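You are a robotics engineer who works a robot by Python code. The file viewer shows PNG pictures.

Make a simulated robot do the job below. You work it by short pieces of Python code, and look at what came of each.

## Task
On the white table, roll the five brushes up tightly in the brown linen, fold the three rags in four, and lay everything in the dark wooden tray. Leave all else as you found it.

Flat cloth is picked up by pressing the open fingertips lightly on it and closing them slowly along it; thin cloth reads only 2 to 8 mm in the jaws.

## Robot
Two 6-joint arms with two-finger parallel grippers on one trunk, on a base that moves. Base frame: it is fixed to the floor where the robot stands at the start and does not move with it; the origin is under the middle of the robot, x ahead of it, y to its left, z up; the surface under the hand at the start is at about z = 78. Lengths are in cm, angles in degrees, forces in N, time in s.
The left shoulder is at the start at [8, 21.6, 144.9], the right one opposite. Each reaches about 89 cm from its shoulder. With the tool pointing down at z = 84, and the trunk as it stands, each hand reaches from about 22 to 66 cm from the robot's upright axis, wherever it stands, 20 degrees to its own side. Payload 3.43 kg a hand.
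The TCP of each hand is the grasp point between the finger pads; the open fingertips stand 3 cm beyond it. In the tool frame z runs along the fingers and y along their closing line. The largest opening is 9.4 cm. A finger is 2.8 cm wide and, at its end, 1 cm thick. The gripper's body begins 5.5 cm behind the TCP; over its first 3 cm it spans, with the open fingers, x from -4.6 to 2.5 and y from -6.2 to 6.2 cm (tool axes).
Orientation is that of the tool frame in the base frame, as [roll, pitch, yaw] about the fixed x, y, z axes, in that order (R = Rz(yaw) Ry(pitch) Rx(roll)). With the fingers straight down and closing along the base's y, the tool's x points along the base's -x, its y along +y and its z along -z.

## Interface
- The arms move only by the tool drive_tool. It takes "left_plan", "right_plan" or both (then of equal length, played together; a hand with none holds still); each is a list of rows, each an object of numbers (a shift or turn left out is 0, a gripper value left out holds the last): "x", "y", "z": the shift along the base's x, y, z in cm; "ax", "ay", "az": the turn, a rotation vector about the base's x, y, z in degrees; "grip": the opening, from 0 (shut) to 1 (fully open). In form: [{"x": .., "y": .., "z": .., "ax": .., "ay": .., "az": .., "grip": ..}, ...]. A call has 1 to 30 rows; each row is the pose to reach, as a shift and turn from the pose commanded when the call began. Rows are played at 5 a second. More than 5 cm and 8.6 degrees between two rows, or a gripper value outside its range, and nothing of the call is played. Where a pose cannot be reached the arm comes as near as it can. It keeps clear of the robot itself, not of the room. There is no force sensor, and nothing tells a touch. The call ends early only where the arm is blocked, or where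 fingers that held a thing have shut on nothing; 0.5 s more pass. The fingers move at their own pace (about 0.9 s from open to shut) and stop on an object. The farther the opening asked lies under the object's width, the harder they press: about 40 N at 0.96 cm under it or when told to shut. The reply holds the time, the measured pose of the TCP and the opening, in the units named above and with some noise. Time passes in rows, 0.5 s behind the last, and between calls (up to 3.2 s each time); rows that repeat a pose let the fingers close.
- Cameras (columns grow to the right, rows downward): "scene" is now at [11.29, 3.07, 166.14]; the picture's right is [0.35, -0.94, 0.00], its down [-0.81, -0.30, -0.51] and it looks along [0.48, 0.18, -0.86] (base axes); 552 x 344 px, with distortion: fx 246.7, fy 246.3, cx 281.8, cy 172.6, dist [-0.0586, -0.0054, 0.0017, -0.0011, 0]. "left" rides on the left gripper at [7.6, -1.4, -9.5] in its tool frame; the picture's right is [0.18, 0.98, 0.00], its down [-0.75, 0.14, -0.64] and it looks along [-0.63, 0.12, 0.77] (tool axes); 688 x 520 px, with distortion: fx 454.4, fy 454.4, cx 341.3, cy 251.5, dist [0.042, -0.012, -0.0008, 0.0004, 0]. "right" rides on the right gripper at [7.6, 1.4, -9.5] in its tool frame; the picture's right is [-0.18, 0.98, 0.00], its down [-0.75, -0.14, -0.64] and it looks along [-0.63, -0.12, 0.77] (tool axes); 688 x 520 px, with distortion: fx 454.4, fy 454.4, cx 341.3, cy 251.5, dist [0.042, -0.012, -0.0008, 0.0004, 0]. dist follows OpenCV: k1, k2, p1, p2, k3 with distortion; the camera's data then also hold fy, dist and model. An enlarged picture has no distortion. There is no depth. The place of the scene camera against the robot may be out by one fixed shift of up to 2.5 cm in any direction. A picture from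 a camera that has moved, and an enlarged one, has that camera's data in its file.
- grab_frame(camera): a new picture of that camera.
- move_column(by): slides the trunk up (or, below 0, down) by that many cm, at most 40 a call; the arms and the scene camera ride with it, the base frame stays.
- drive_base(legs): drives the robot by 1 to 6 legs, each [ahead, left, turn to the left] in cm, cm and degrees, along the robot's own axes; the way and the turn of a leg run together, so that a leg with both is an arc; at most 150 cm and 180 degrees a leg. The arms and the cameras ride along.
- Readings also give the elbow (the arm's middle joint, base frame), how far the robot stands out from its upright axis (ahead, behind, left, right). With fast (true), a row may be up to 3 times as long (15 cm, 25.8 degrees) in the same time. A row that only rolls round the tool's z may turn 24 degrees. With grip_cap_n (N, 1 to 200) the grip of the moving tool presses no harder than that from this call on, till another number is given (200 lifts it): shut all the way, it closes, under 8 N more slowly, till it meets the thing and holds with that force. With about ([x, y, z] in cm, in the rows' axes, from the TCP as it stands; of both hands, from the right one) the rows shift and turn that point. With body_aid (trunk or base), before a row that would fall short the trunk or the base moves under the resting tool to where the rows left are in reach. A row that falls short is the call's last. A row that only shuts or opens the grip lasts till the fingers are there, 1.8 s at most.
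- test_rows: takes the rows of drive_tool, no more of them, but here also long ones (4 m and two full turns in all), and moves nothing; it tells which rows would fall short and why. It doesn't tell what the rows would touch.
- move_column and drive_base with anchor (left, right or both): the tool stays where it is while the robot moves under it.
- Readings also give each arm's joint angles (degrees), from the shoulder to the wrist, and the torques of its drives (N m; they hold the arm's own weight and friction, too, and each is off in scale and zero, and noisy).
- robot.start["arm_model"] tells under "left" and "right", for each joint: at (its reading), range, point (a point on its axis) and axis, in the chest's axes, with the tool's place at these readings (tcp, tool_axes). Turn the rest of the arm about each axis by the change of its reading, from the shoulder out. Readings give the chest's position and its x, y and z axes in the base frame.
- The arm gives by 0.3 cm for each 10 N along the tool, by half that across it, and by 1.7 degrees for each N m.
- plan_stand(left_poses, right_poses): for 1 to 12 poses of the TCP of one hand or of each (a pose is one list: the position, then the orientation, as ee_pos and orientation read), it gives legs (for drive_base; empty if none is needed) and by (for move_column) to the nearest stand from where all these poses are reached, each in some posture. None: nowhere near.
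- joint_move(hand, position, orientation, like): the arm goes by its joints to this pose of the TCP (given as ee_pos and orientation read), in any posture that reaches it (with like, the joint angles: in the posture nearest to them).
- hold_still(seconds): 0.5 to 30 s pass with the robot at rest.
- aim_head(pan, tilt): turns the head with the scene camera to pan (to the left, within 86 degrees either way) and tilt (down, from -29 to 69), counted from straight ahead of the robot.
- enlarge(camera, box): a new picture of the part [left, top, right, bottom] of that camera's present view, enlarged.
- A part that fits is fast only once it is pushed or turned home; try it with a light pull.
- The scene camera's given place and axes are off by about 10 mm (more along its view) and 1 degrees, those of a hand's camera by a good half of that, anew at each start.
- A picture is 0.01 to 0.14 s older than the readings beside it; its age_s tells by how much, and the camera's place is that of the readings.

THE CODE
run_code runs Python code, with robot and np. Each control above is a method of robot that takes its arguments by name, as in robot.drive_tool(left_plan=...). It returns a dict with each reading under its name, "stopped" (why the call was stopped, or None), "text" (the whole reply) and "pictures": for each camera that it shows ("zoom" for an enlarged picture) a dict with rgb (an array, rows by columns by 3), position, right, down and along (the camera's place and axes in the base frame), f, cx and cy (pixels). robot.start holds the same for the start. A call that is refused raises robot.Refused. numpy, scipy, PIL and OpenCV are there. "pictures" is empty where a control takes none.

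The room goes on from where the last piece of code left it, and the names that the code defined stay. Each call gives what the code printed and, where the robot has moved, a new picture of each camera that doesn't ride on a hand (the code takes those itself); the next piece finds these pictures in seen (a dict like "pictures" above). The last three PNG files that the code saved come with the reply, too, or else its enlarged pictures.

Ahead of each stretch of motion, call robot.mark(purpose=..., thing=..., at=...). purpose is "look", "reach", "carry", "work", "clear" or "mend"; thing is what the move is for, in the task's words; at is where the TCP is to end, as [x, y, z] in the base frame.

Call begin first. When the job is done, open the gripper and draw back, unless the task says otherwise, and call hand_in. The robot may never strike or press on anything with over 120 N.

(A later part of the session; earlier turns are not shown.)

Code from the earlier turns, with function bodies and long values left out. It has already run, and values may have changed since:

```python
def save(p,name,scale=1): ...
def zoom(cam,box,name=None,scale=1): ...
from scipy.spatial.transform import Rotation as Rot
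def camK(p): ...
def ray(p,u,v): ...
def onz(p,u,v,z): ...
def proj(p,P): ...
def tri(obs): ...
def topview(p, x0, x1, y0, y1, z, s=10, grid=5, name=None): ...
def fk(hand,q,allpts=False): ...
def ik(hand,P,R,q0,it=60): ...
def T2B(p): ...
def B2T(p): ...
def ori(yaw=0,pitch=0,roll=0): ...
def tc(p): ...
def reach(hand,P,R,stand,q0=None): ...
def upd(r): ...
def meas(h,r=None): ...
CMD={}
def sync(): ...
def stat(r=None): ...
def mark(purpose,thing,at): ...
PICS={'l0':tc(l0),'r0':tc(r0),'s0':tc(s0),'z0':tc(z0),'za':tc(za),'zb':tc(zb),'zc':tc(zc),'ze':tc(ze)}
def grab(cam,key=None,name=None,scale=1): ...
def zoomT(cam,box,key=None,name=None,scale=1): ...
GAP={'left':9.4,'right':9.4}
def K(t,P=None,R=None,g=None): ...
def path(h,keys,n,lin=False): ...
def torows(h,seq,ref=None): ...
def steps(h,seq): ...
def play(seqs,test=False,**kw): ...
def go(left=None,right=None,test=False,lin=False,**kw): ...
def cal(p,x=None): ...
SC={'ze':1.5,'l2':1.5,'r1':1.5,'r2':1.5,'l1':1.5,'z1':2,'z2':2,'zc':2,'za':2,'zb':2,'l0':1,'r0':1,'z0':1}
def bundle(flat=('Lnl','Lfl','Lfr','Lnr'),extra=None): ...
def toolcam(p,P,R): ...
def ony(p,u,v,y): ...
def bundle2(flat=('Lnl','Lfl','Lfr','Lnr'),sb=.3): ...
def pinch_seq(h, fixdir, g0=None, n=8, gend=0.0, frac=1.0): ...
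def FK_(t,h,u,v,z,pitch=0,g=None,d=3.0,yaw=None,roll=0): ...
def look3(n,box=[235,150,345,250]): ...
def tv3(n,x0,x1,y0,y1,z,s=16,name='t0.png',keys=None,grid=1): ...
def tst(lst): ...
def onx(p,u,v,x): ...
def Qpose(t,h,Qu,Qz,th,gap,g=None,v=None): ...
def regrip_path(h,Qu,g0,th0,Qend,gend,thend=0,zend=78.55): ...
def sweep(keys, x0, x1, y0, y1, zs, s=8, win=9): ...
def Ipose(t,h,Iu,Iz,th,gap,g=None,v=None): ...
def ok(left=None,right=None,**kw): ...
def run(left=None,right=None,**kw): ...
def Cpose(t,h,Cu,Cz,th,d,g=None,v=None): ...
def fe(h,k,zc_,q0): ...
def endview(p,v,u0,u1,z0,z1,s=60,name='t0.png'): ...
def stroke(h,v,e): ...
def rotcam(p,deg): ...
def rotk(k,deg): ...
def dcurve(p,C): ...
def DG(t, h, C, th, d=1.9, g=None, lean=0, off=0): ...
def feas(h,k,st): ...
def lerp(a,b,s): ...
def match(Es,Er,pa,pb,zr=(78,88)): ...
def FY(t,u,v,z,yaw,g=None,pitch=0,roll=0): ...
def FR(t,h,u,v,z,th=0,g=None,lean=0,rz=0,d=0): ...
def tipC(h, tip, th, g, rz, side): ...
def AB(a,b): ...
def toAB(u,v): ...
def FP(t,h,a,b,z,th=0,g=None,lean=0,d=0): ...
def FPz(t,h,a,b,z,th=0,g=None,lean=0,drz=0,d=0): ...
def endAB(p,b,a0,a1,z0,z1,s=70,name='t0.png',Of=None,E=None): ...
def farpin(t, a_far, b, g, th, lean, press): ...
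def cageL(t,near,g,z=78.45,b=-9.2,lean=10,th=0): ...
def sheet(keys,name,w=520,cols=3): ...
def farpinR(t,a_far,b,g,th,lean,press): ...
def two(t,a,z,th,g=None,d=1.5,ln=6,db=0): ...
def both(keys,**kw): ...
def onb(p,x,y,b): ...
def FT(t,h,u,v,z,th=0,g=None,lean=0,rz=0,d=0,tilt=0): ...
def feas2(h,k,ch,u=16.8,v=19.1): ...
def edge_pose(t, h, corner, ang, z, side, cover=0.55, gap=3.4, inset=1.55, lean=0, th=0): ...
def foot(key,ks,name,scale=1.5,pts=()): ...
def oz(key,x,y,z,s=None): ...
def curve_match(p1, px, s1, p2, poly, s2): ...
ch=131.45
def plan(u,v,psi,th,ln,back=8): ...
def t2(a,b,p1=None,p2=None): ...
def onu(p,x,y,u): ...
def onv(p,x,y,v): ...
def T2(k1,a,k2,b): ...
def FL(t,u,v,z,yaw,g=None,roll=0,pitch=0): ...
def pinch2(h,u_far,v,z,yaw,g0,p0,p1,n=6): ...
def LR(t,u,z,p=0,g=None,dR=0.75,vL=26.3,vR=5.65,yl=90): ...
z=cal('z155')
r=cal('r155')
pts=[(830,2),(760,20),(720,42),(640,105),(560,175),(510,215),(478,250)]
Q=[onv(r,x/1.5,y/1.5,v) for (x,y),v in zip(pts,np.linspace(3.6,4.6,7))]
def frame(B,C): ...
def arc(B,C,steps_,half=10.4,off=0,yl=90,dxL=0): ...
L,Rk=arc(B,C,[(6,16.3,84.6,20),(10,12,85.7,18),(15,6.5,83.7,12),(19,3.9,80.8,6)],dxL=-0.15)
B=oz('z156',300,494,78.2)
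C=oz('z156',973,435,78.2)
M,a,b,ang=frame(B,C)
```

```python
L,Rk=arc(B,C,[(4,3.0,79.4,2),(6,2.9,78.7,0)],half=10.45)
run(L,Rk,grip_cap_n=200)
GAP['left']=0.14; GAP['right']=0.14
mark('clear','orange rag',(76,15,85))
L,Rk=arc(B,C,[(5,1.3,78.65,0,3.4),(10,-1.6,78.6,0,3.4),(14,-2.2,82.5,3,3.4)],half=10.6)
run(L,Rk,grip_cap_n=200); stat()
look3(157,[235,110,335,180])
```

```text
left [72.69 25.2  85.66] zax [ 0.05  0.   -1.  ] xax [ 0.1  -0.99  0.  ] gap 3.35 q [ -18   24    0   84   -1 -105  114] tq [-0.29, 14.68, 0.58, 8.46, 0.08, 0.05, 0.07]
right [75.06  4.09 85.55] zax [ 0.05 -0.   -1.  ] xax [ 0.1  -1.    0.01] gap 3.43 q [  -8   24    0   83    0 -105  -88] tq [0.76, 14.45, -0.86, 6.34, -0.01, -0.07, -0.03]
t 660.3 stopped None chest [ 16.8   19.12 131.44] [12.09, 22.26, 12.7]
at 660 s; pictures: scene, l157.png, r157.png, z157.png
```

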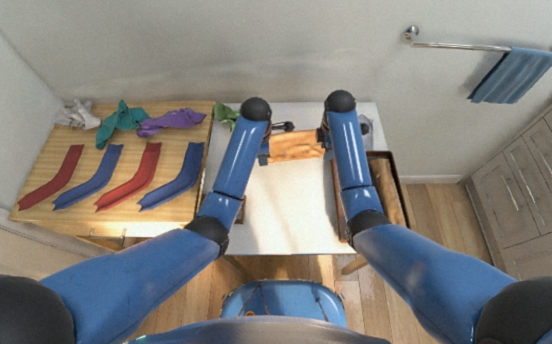

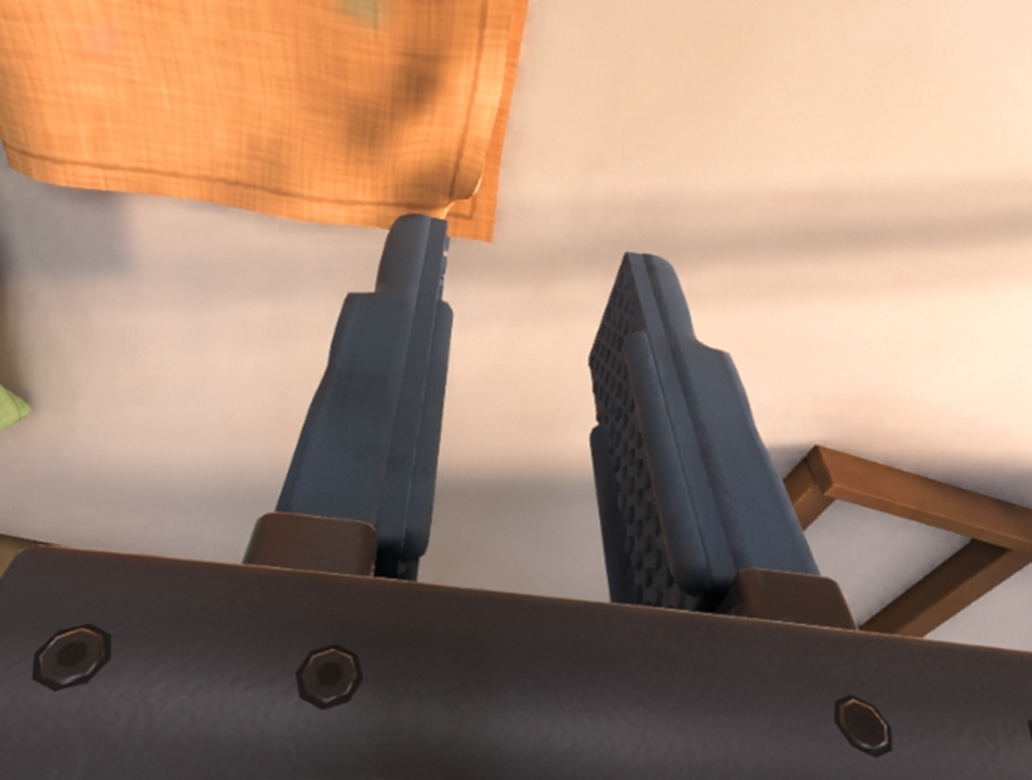

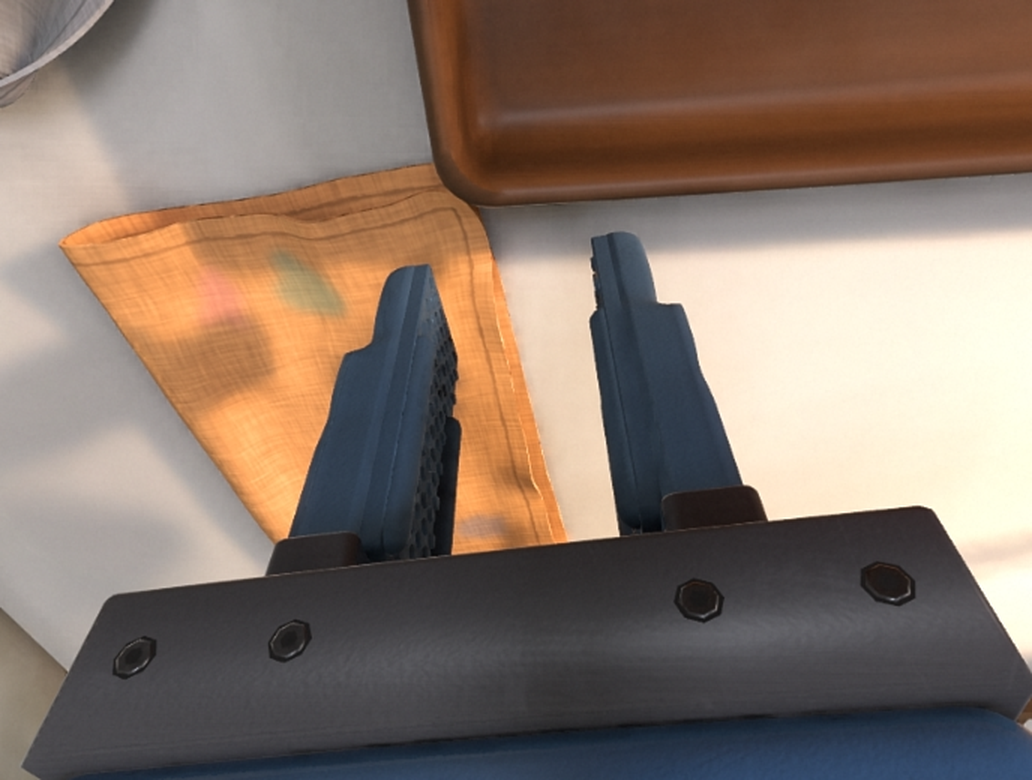

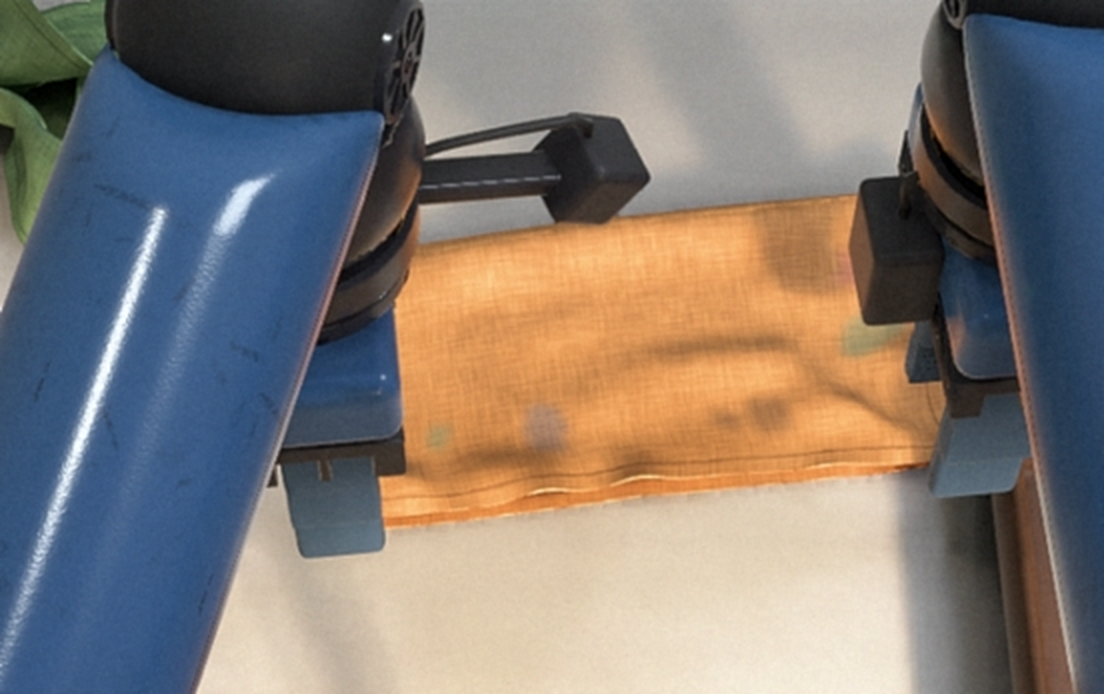

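```python
zoomT('scene',[205,92,275,145],'gn1','gn1.png',1.8); SC['gn1']=1.8; SC['gn0']=1.6
print('Bl',oz('l157',493,241,78.2),'foldL',oz('l157',15,172,79),'sideL',oz('l157',200,203,78.5))
print('foldR',oz('r157',60,245,78.8),'bottom side',oz('r157',250,198,78.2),oz('r157',425,165,78.2),'top side',oz('r157',250,213,78.6),oz('r157',440,190,78.5),'near',oz('r157',497,265,78.2),oz('r157',563,535,78.2))
print('green B',T2('l154',(238,249),'gn0',(635,330)),'C',T2('l154',(21,260),'gn0',(583,190)),'D',T2('l154',(431,275),'gn0',(625,472)),'F',T2('l154',(352,143),'gn0',(742,400)))
save(PICS['l154'],'l154big.png',2)
```

```text
Bl [73.39 26.73 78.2 ] foldL [84.92 28.27 79.  ] sideL [80.83 27.95 78.5 ]
foldR [88.42  4.04 78.8 ] bottom side [82.81  3.19 78.2 ] [77.77  2.52 78.2 ] top side [82.76  3.44 78.6 ] [77.42  3.1  78.5 ] near [76.14  5.66 78.2 ] [74.61 18.63 78.2 ]
green B (array([91.5 , 29.36, 79.14]), [0.06, 0.06]) C (array([97.64, 31.4 , 78.72]), [0.13, 0.13]) D (array([86.42, 29.46, 78.46]), [0.0, 0.0]) F (array([88.63, 25.8 , 79.21]), [0.0, 0.0])
at 660 s; pictures: gn1.png, l154big.png
```

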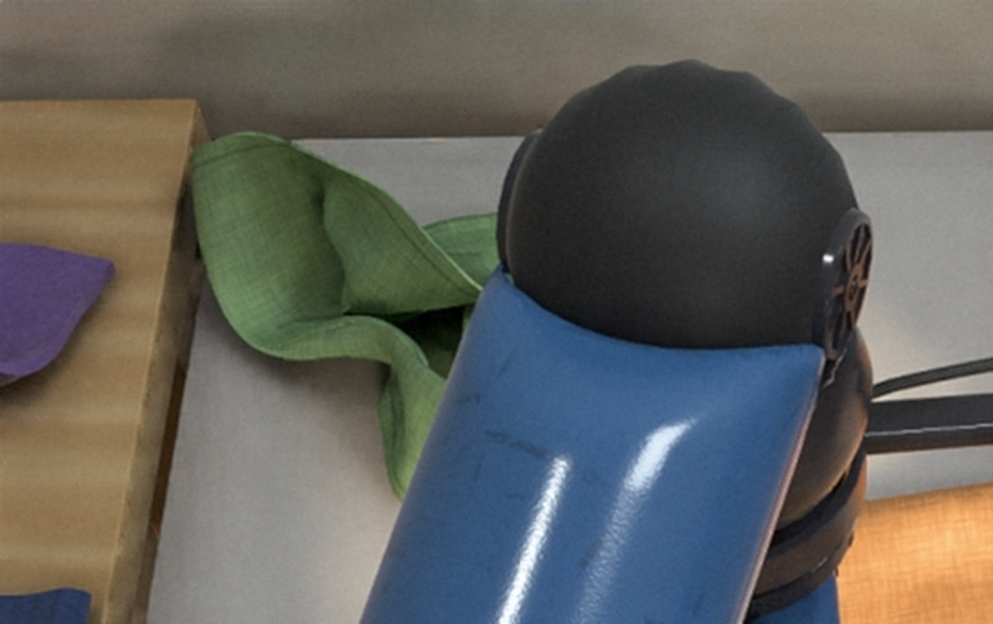

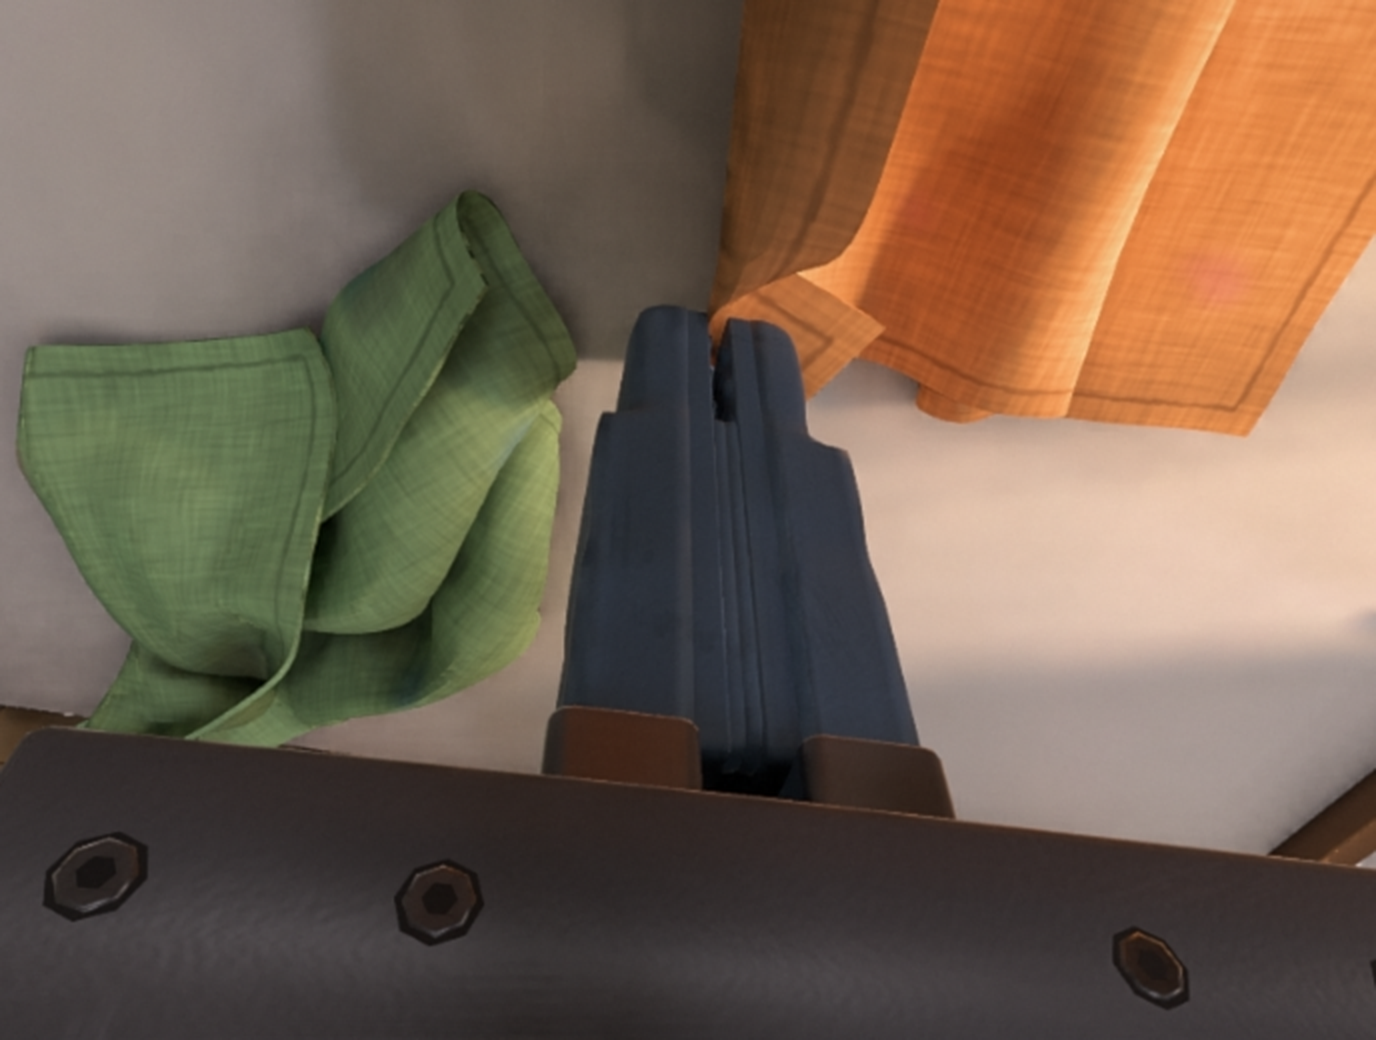

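```python
Bl=np.array([73.39,26.73]); ang=7.4; a2=np.array([np.cos(np.radians(ang)),np.sin(np.radians(ang))]); b2=np.array([-a2[1],a2[0]])
Cc=np.array([76.55,2.4]); g0=3.6
c=Cc+5.8*a2+b2*(0.25+0.7+g0/2); print(c)
Rk=[FL(11,c[0],c[1],82.0,ang,g=g0),FL(16,c[0],c[1],78.05,ang,g=g0)]
L=[FY(8,70,33,88,30,pitch=12,g=3.4),FY(23,70,41,90,-90,pitch=20,roll=-5,g=3.4)]
mark('reach','orange rag',(c[0],c[1],81.1))
run(L,Rk,grip_cap_n=200); stat()
grab('right','r158','r158.png',1.5)
```

```text
[81.95  5.87]
left hand would fall short: row 23 (row 23: joint 5 at its end (1 is at the shoulder); short by 0.2 cm and 241.0 degrees; another posture of the arm reaches the last pose; with body_aid the robot looks for a place from which the rows are in reach)
Traceback (most recent call last):
  File "code271", line 7, in <module>
    run(L,Rk,grip_cap_n=200); stat()
    ~~~^^^^^^^^^^^^^^^^^^^^^
  File "code58", line 17, in run
    if not ok(left,right,**kw): raise Exception('plan refused')
                                ^^^^^^^^^^^^^^^^^^^^^^^^^^^^^^^
Exception: plan refused
at 660 s; pictures: scene
```

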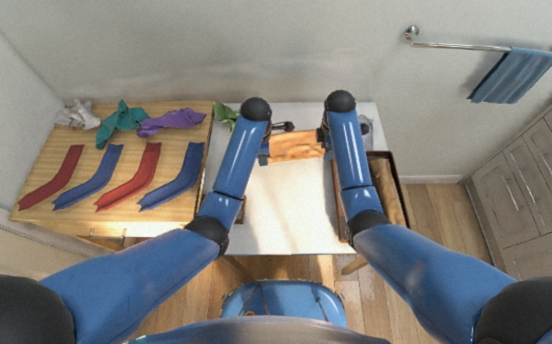

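```python
L=[FY(8,72,33,87,30,pitch=15,g=3.4),FY(23,74,41,89,-90,pitch=28,roll=-5,g=3.4)]
print(feas2('left',L[0],ch),feas2('left',L[1],ch))
run(L,Rk,grip_cap_n=200); stat()
grab('right','r158','r158.png',1.5)
```

```text
(array([ -11,   14,    0,  106,   -3, -105,   39]), np.float64(0.0)) (array([  4,   9,   0, 113,   7, -94, -93]), np.float64(0.01))
left hand would fall short: row 23 (row 23: joint 5 at its end (1 is at the shoulder); short by 0.2 cm and 195.0 degrees; another posture of the arm reaches the last pose; with body_aid the robot looks for a place from which the rows are in reach)
Traceback (most recent call last):
  File "code272", line 3, in <module>
    run(L,Rk,grip_cap_n=200); stat()
    ~~~^^^^^^^^^^^^^^^^^^^^^
  File "code58", line 17, in run
    if not ok(left,right,**kw): raise Exception('plan refused')
                                ^^^^^^^^^^^^^^^^^^^^^^^^^^^^^^^
Exception: plan refused
at 660 s; pictures: scene
```

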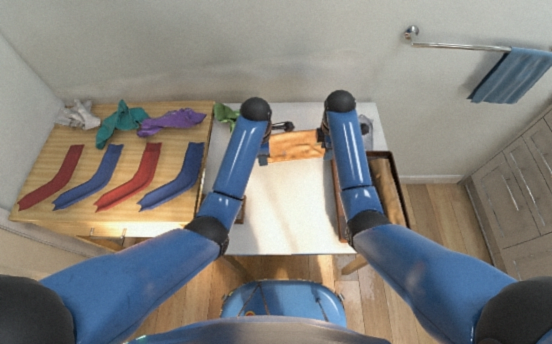

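```python
L=[FY(8,72,33,87,35,pitch=15,g=3.4),FY(21,74,41,89,-70,pitch=25,roll=-5,g=3.4)]
run(L,Rk,grip_cap_n=200); stat()
grab('right','r158','r158.png',1.5)
```

```text
left [72.41 41.33 91.72] zax [ 0.42 -0.09 -0.9 ] xax [-0.28  0.94 -0.22] gap 3.35 q [  3  11   0 112   6 -98 -72] tq [-0.09, 11.61, 0.28, 7.78, 0.13, 0.73, -0.02]
right [81.97  5.93 81.22] zax [ 0.  0. -1.] xax [-0.99 -0.13 -0.  ] gap 3.43 q [ -8  40   0  49   0 -89   1] tq [0.31, 15.8, -0.84, 4.39, 0.15, -0.06, 0.02]
t 664.8 stopped None chest [ 16.73  19.13 131.44] [12.09, 22.26, 12.7]
at 665 s; pictures: scene, r158.png
```

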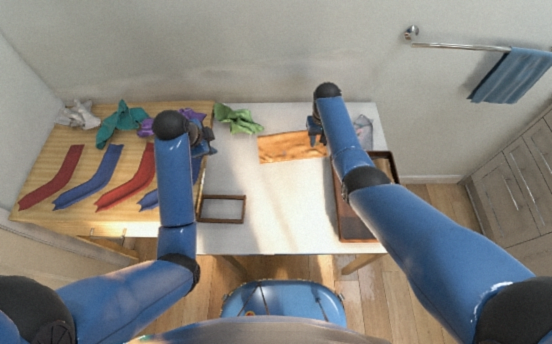

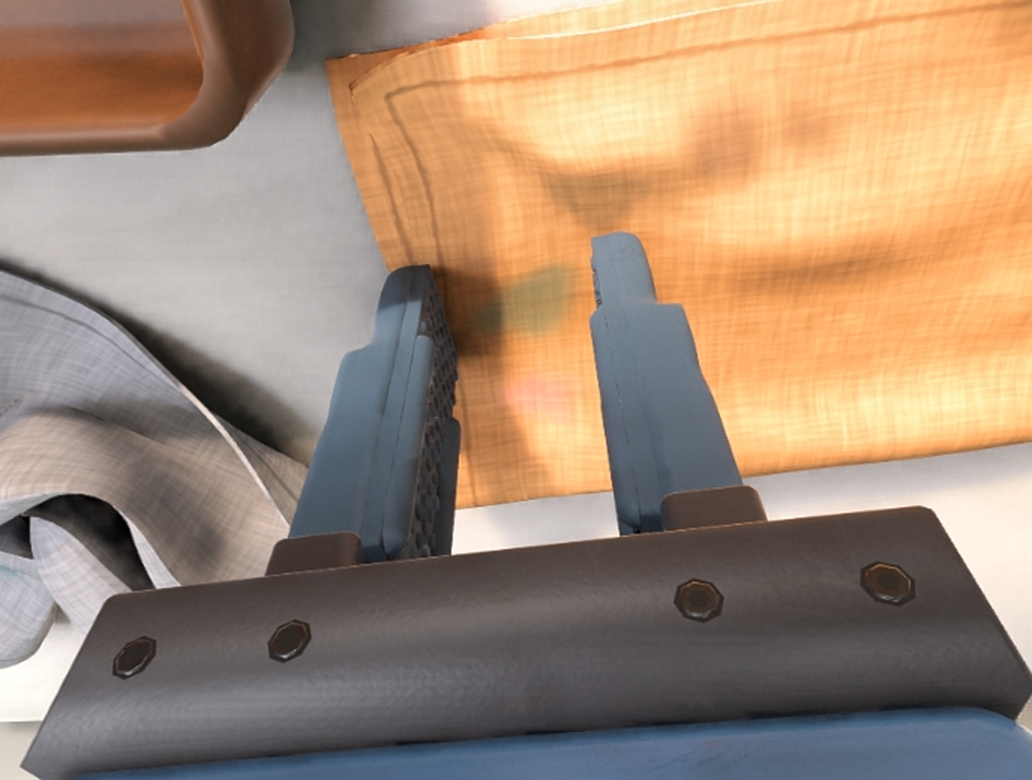

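```python
GAP['right']=3.43
play({'right':pinch_seq('right',np.r_[b2,0],n=7)},grip_cap_n=200); stat()
grab('right','r159','r159.png',1.5)
```

```text
left [72.43 41.31 91.73] zax [ 0.42 -0.09 -0.9 ] xax [-0.28  0.93 -0.22] gap 3.35 q [  3  11   0 112   6 -98 -72] tq [-0.4, 11.36, 0.43, 8.47, 0.12, 0.66, -0.01]
right [81.82  7.42 81.22] zax [ 0. -0. -1.] xax [-0.99 -0.13 -0.  ] gap 0.24 q [-10  40   0  48   0 -89   2] tq [-0.48, 16.38, -0.8, 4.37, 0.33, -0.03, 0.05]
t 666.8 stopped None chest [ 16.73  19.11 131.45] [12.09, 22.26, 12.7]
at 667 s; pictures: scene, r159.png
```

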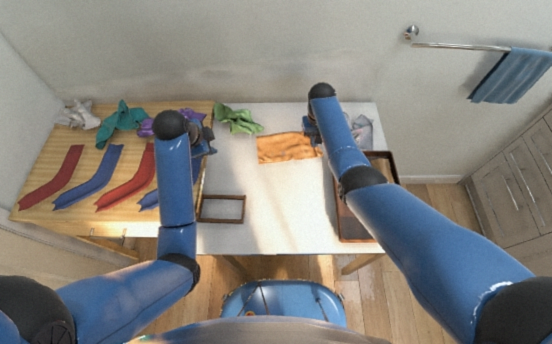

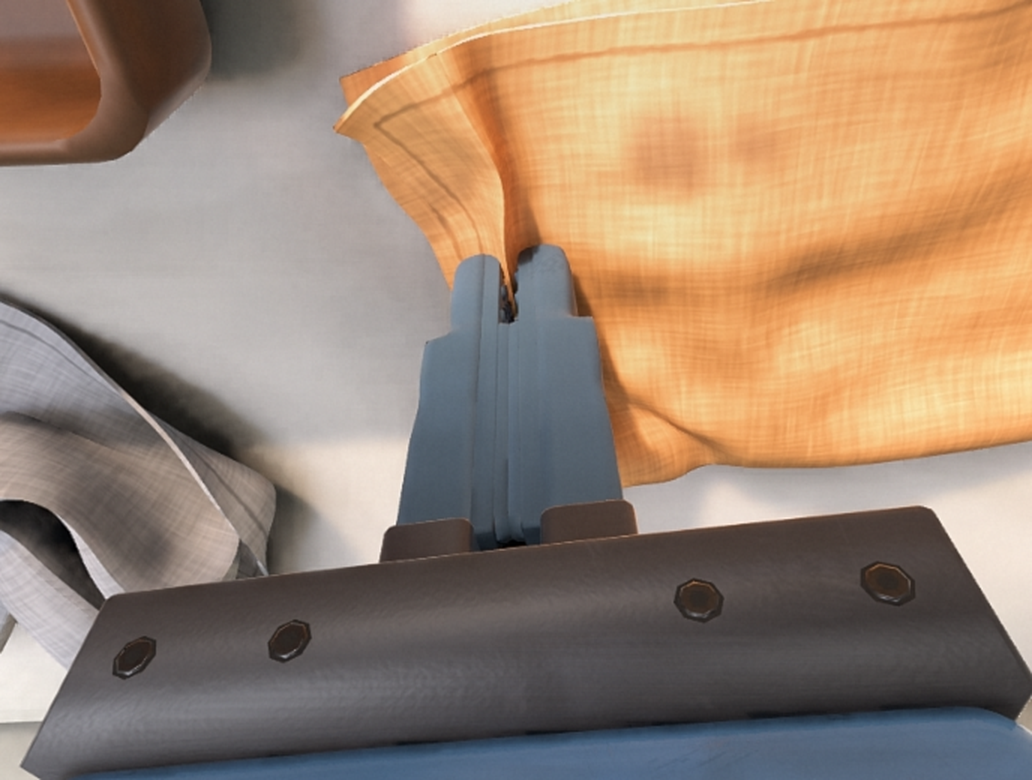

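```python
def SF(t,bb,z,aa=5.8,pitch=0,g=None):
    c=Cc+aa*a2+bb*b2; return FL(t,c[0],c[1],z,ang,g=g,pitch=pitch)
Rk=[SF(3,5.3,80.8),SF(7,8.5,84.3,pitch=3)]
mark('work','orange rag',SF(0,19.8,79)['P'])
run(None,Rk,grip_cap_n=200); stat()
look3(160,[235,110,335,180])
```

```text
left [72.48 41.3  91.7 ] zax [ 0.42 -0.09 -0.9 ] xax [-0.28  0.93 -0.22] gap 3.35 q [  3  11   0 112   6 -98 -72] tq [-0.3, 11.03, 0.09, 7.92, 0.15, 0.66, -0.03]
right [81.03 11.62 87.29] zax [ 0.05  0.   -1.  ] xax [-0.99 -0.13 -0.05] gap 0.24 q [-14  38   0  64  -1 -99   7] tq [0.17, 18.08, -0.82, 6.4, 0.02, -0.06, 0.07]
t 668.7 stopped None chest [ 16.8   19.11 131.44] [12.09, 22.26, 12.7]
at 669 s; pictures: scene, l160.png, r160.png, z160.png
```

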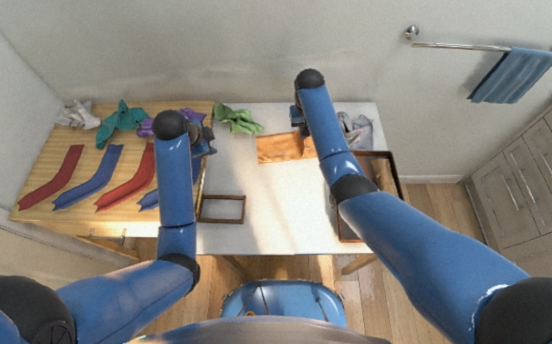

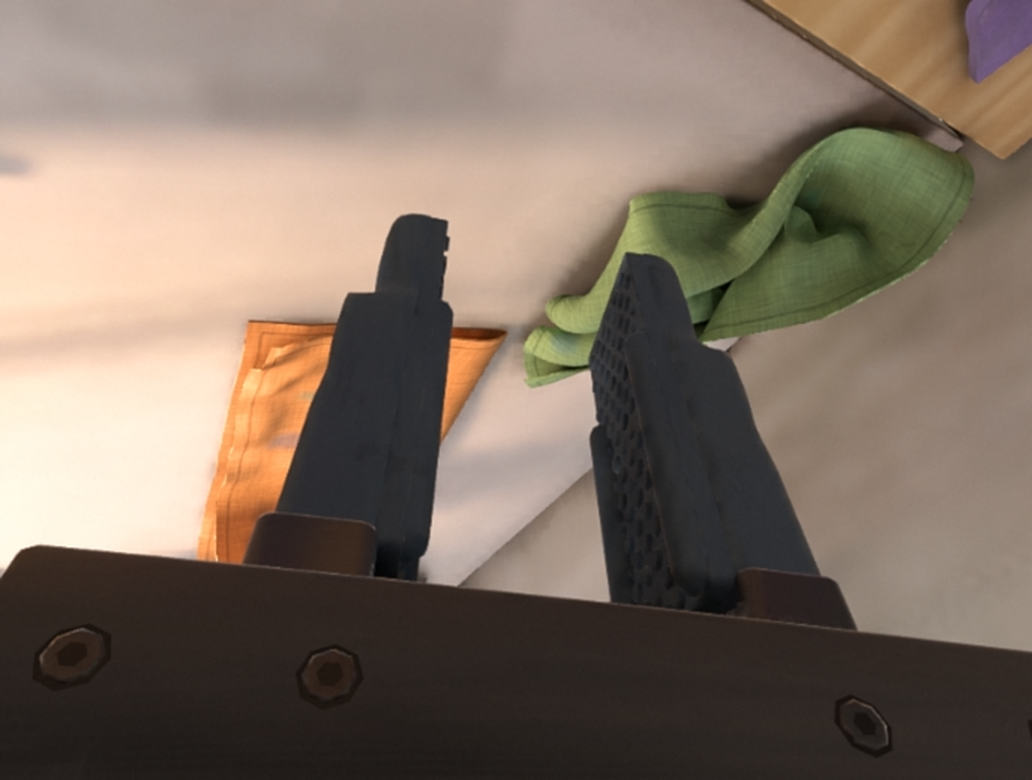

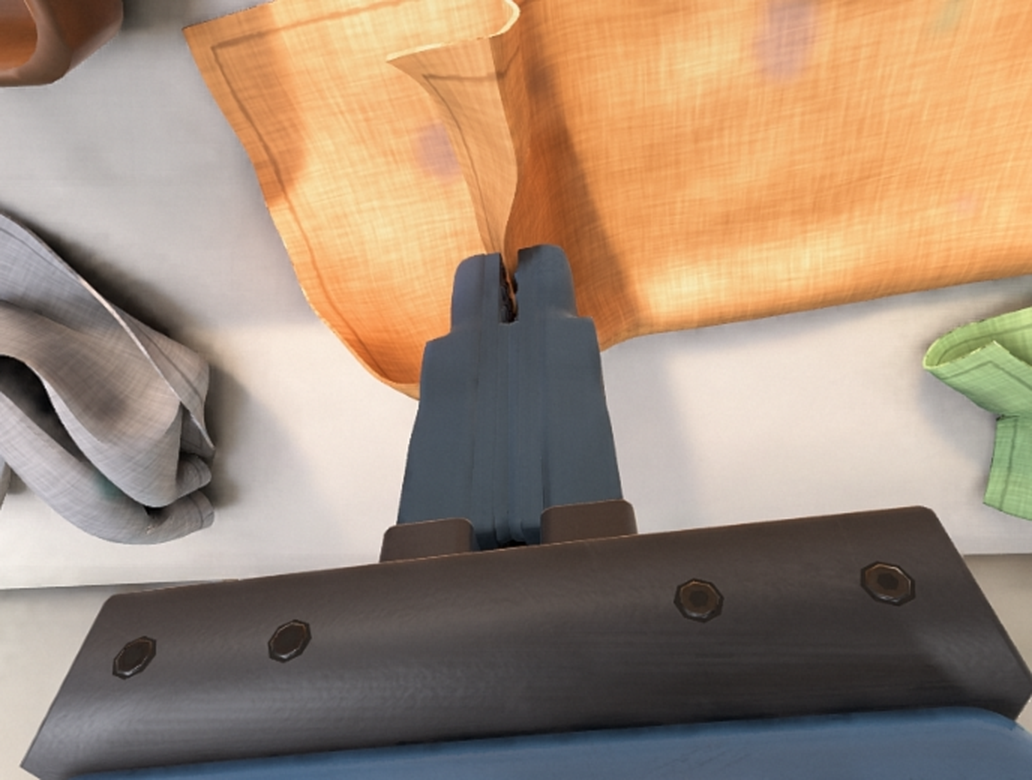

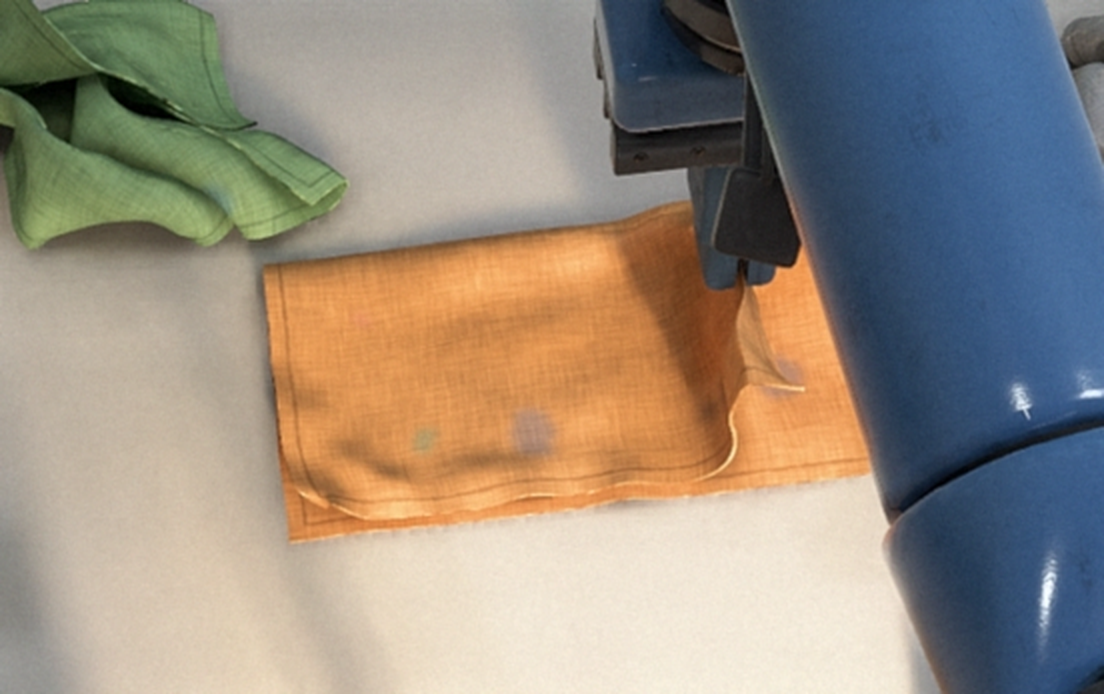

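```python
mark('mend','orange rag',SF(0,3,82)['P'])
run(None,[SF(4,5.0,81.0),SF(8,4.4,78.75)],grip_cap_n=200)
GAP['right']=0.24
run(None,[SF(5,2.3,78.6,g=4.4),SF(8,0.3,78.55,g=4.4),SF(11,1.0,81.5,g=5.0),SF(17,11.5,84,g=6.2,pitch=3)],grip_cap_n=200); stat()
look3(161,[235,110,335,180])
```

```text
left [72.48 41.31 91.7 ] zax [ 0.42 -0.09 -0.9 ] xax [-0.28  0.93 -0.22] gap 3.35 q [  3  11   0 112   6 -98 -72] tq [-0.27, 11.28, 0.4, 8.28, 0.13, 0.67, 0.01]
right [80.66 14.59 87.  ] zax [ 0.05  0.   -1.  ] xax [-0.99 -0.13 -0.05] gap 6.18 q [-17  39   0  62  -1 -98  10] tq [0.95, 18.33, -0.89, 6.42, 0.08, -0.02, -0.03]
t 674.6 stopped None chest [ 16.8   19.13 131.44] [12.09, 22.26, 12.7]
at 675 s; pictures: scene, l161.png, r161.png, z161.png
```

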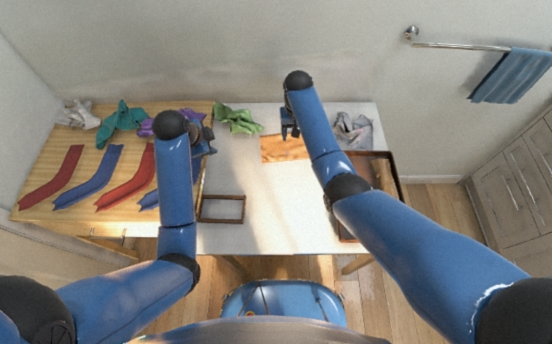

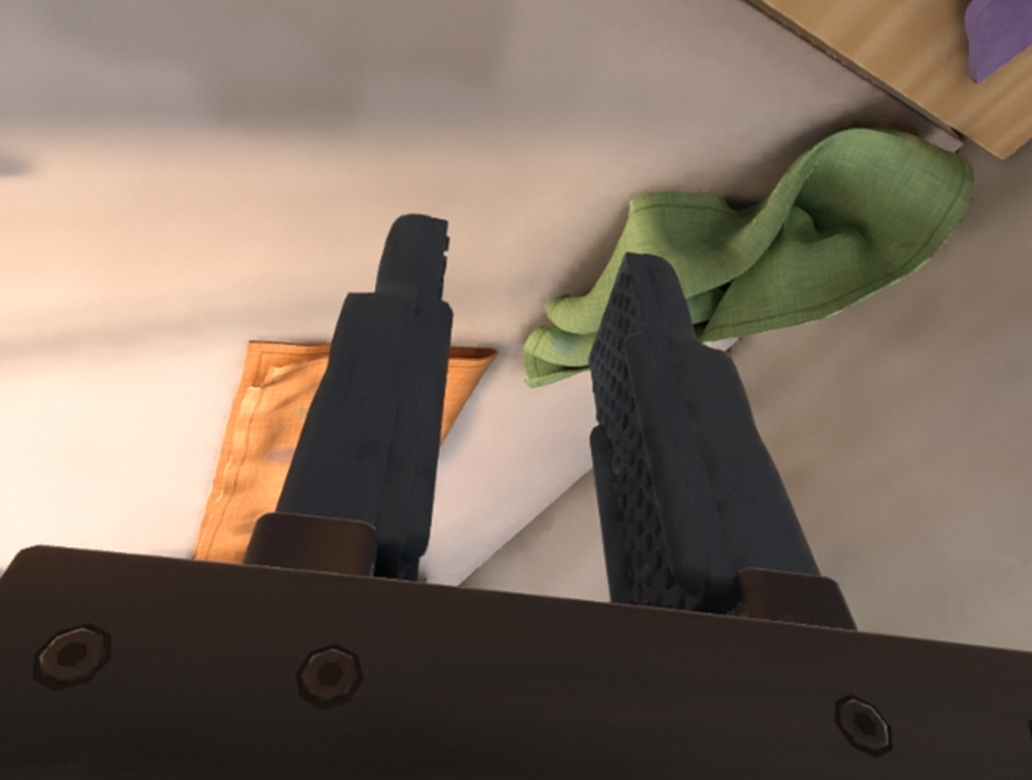

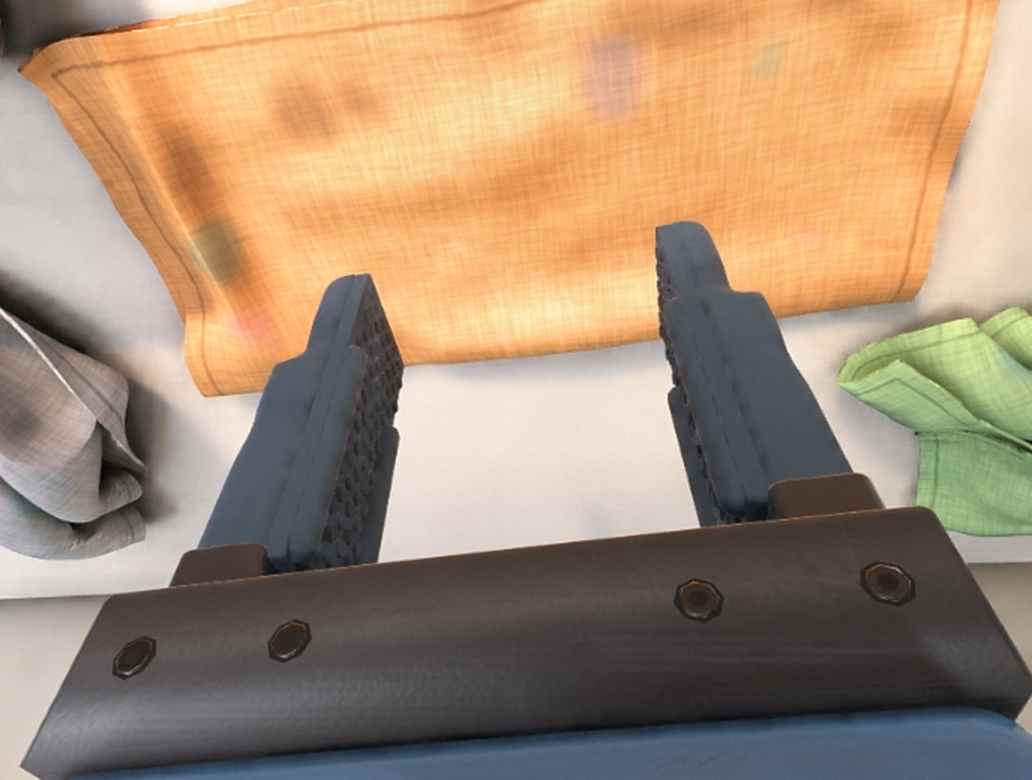

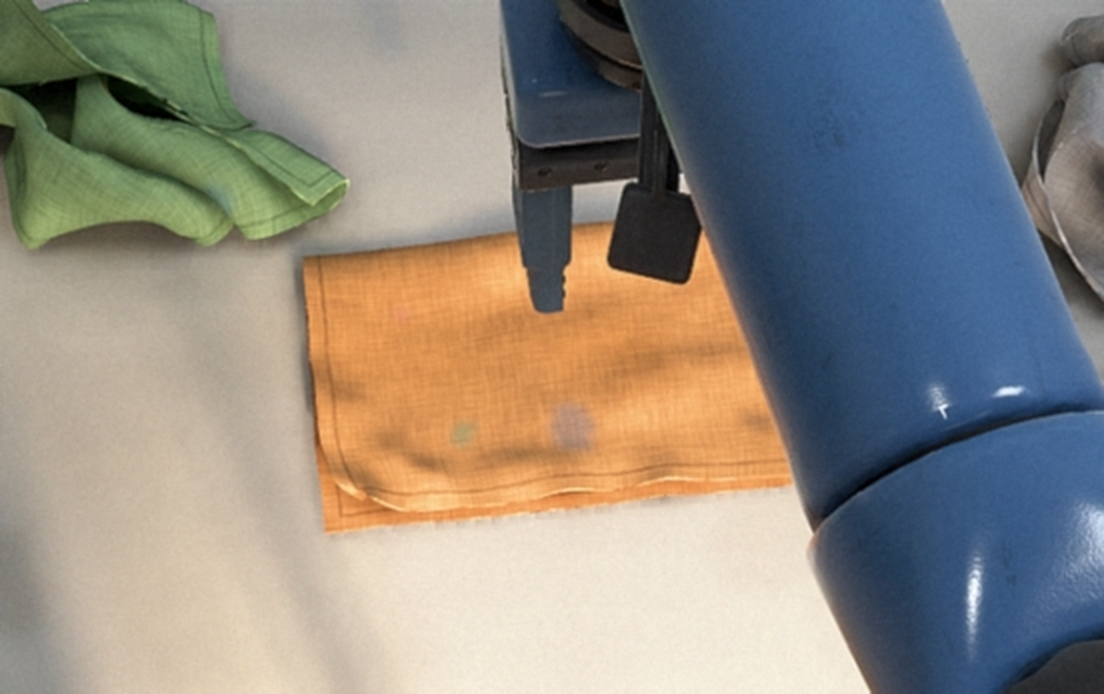

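```python
nl=oz('z161',326,533,78.2); fl=oz('r161',917,299,78.9); fr=oz('r161',203,397,78.9); nr=oz('r161',30,55,78.4); nr2=oz('r161',20,70,78.9)
print(nl,fl,oz('z161',304,256,79),fr,nr,nr2, oz('r161',150,18,78.2),oz('z161',790,486,78.2),oz('r161',130,228,78.5),oz('r161',975,120,78.4))
b=(fl-fr)[:2]; print(np.linalg.norm(b),np.degrees(np.arctan2(-b[0],b[1])))
```

```text
[73.52 25.99 78.2 ] [85.24 27.11 78.9 ] [85.16 27.22 79.  ] [88.23  2.83 78.9 ] [76.74  2.57 78.4 ] [76.93  2.47 78.9 ] [76.08  5.77 78.2 ] [75.43  9.45 78.2 ] [81.56  2.96 78.5 ] [79.68 26.87 78.4 ]
24.4616209921831 7.028051982893753
at 675 s; pictures: none, as the robot has not moved
```

```python
ang=7.1; c=np.array([80.7,14.53]); g0=5.8
mark('work','orange rag',(c[0],c[1],81.1))
run(None,[FL(3,c[0],c[1],80.5,ang,g=g0),FL(7,c[0],c[1],78.02,ang,g=g0)],grip_cap_n=200); stat()
play({'right':pinch_seq('right',[0,0,0],n=10)},grip_cap_n=200); stat()
grab('right','r162','r162.png',1.5); zoomT('scene',[245,115,335,180],'z162','z162.png',2); SC['z162']=2
```

```text
left [72.43 41.31 91.71] zax [ 0.42 -0.09 -0.9 ] xax [-0.28  0.93 -0.22] gap 3.35 q [  3  11   0 112   6 -98 -72] tq [-0.36, 11.14, 0.22, 8.12, 0.11, 0.6, -0.02]
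right [80.77 14.61 81.18] zax [-0.  0. -1.] xax [-0.99 -0.13  0.  ] gap 5.78 q [-17  42   0  45   0 -87  10] tq [0.35, 16.33, -0.85, 4.85, 0.02, 0.11, 0.02]
t 676.6 stopped None chest [ 16.74  19.12 131.45] [12.09, 22.26, 12.7]
left [72.44 41.31 91.73] zax [ 0.42 -0.09 -0.9 ] xax [-0.28  0.93 -0.22] gap 3.35 q [  3  11   0 112   6 -98 -72] tq [-0.39, 11.17, -0.08, 8.41, 0.11, 0.67, -0.01]
right [80.78 14.59 81.21] zax [ 0.  0. -1.] xax [-0.99 -0.13 -0.  ] gap 0.32 q [-17  42   0  45   0 -87  10] tq [-0.02, 16.05, -0.85, 4.34, 0.18, -0.08, 0.02]
t 685.8 stopped None chest [ 16.73  19.11 131.45] [12.09, 22.26, 12.7]
at 686 s; pictures: scene, r162.png, z162.png
```

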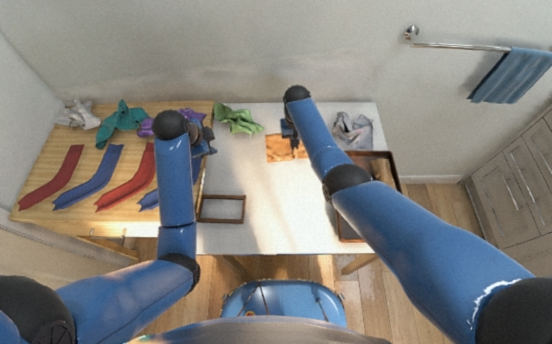

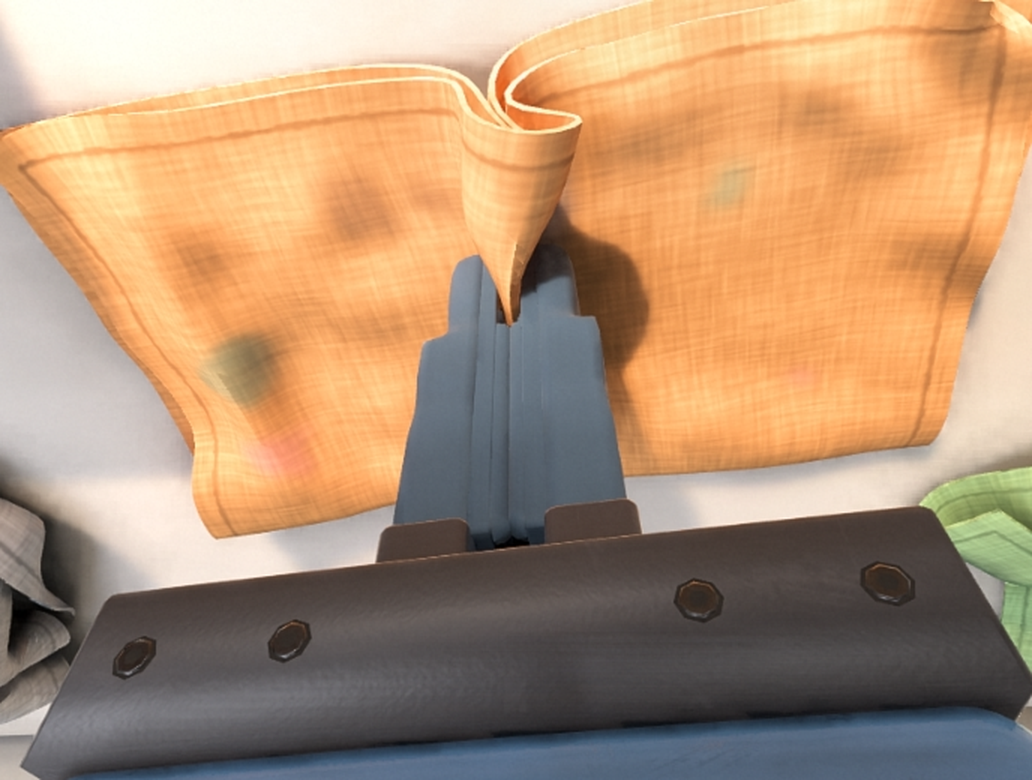

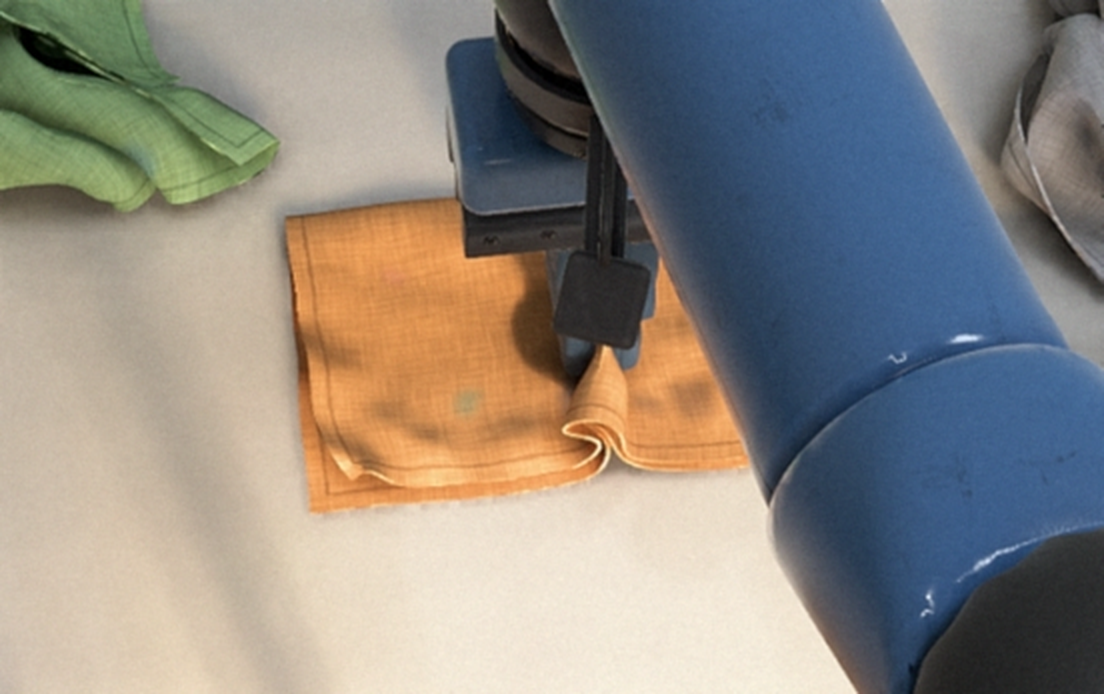

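```python
mark('carry','orange rag',(68.5,-9.5,82.3))
run(None,[FL(8,79.5,14.2,87.5,6,pitch=3),FL(15,69,9,90.0,0,pitch=8)],grip_cap_n=200); stat()
look3(163,[270,120,400,220])
```

```text
right hand would fall short: row 13, 14, 15 (row 13: joint 5 at its end (1 is at the shoulder); short by 1.3 cm and 0.0 degrees; the last pose is in reach with the trunk moved by 5.0 cm; with body_aid the robot looks for a place from which the rows are in reach)
Traceback (most recent call last):
  File "code279", line 2, in <module>
    run(None,[FL(8,79.5,14.2,87.5,6,pitch=3),FL(15,69,9,90.0,0,pitch=8)],grip_cap_n=200); stat()
    ~~~^^^^^^^^^^^^^^^^^^^^^^^^^^^^^^^^^^^^^^^^^^^^^^^^^^^^^^^^^^^^^^^^^^^^^^^^^^^^^^^^^
  File "code58", line 17, in run
    if not ok(left,right,**kw): raise Exception('plan refused')
                                ^^^^^^^^^^^^^^^^^^^^^^^^^^^^^^^
Exception: plan refused
at 686 s; pictures: scene
```

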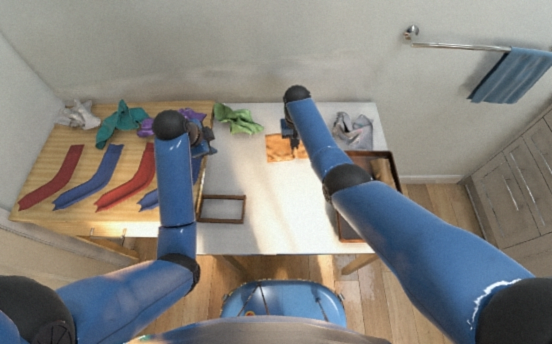

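```python
c0=CMD['right']; r=upd(robot.move_column(by=7.5)); sync(); ch=138.95; GAP['right']=0.0
run(None,[FL(3,79,13.7,88.3,6),FL(10,69,9,90.0,0,pitch=1)],grip_cap_n=200); stat()
look3(163,[270,120,400,220])
```

```text
left [72.48 41.32 99.21] zax [ 0.42 -0.09 -0.9 ] xax [-0.28  0.93 -0.22] gap 3.35 q [  3  11   0 112   6 -98 -72] tq [-0.64, 11.13, -0.25, 8.33, 0.09, 0.68, 0.02]
right [68.94  9.03 93.07] zax [ 0.01  0.   -1.  ] xax [-1.    0.   -0.01] gap 0.32 q [ -15   17    0   94    0 -111   15] tq [0.01, 13.31, -0.77, 5.87, -0.03, -0.11, 0.01]
t 690.0 stopped None chest [ 16.8   19.1  138.92] [12.09, 22.26, 12.7]
at 690 s; pictures: scene, l163.png, r163.png, z163.png
```

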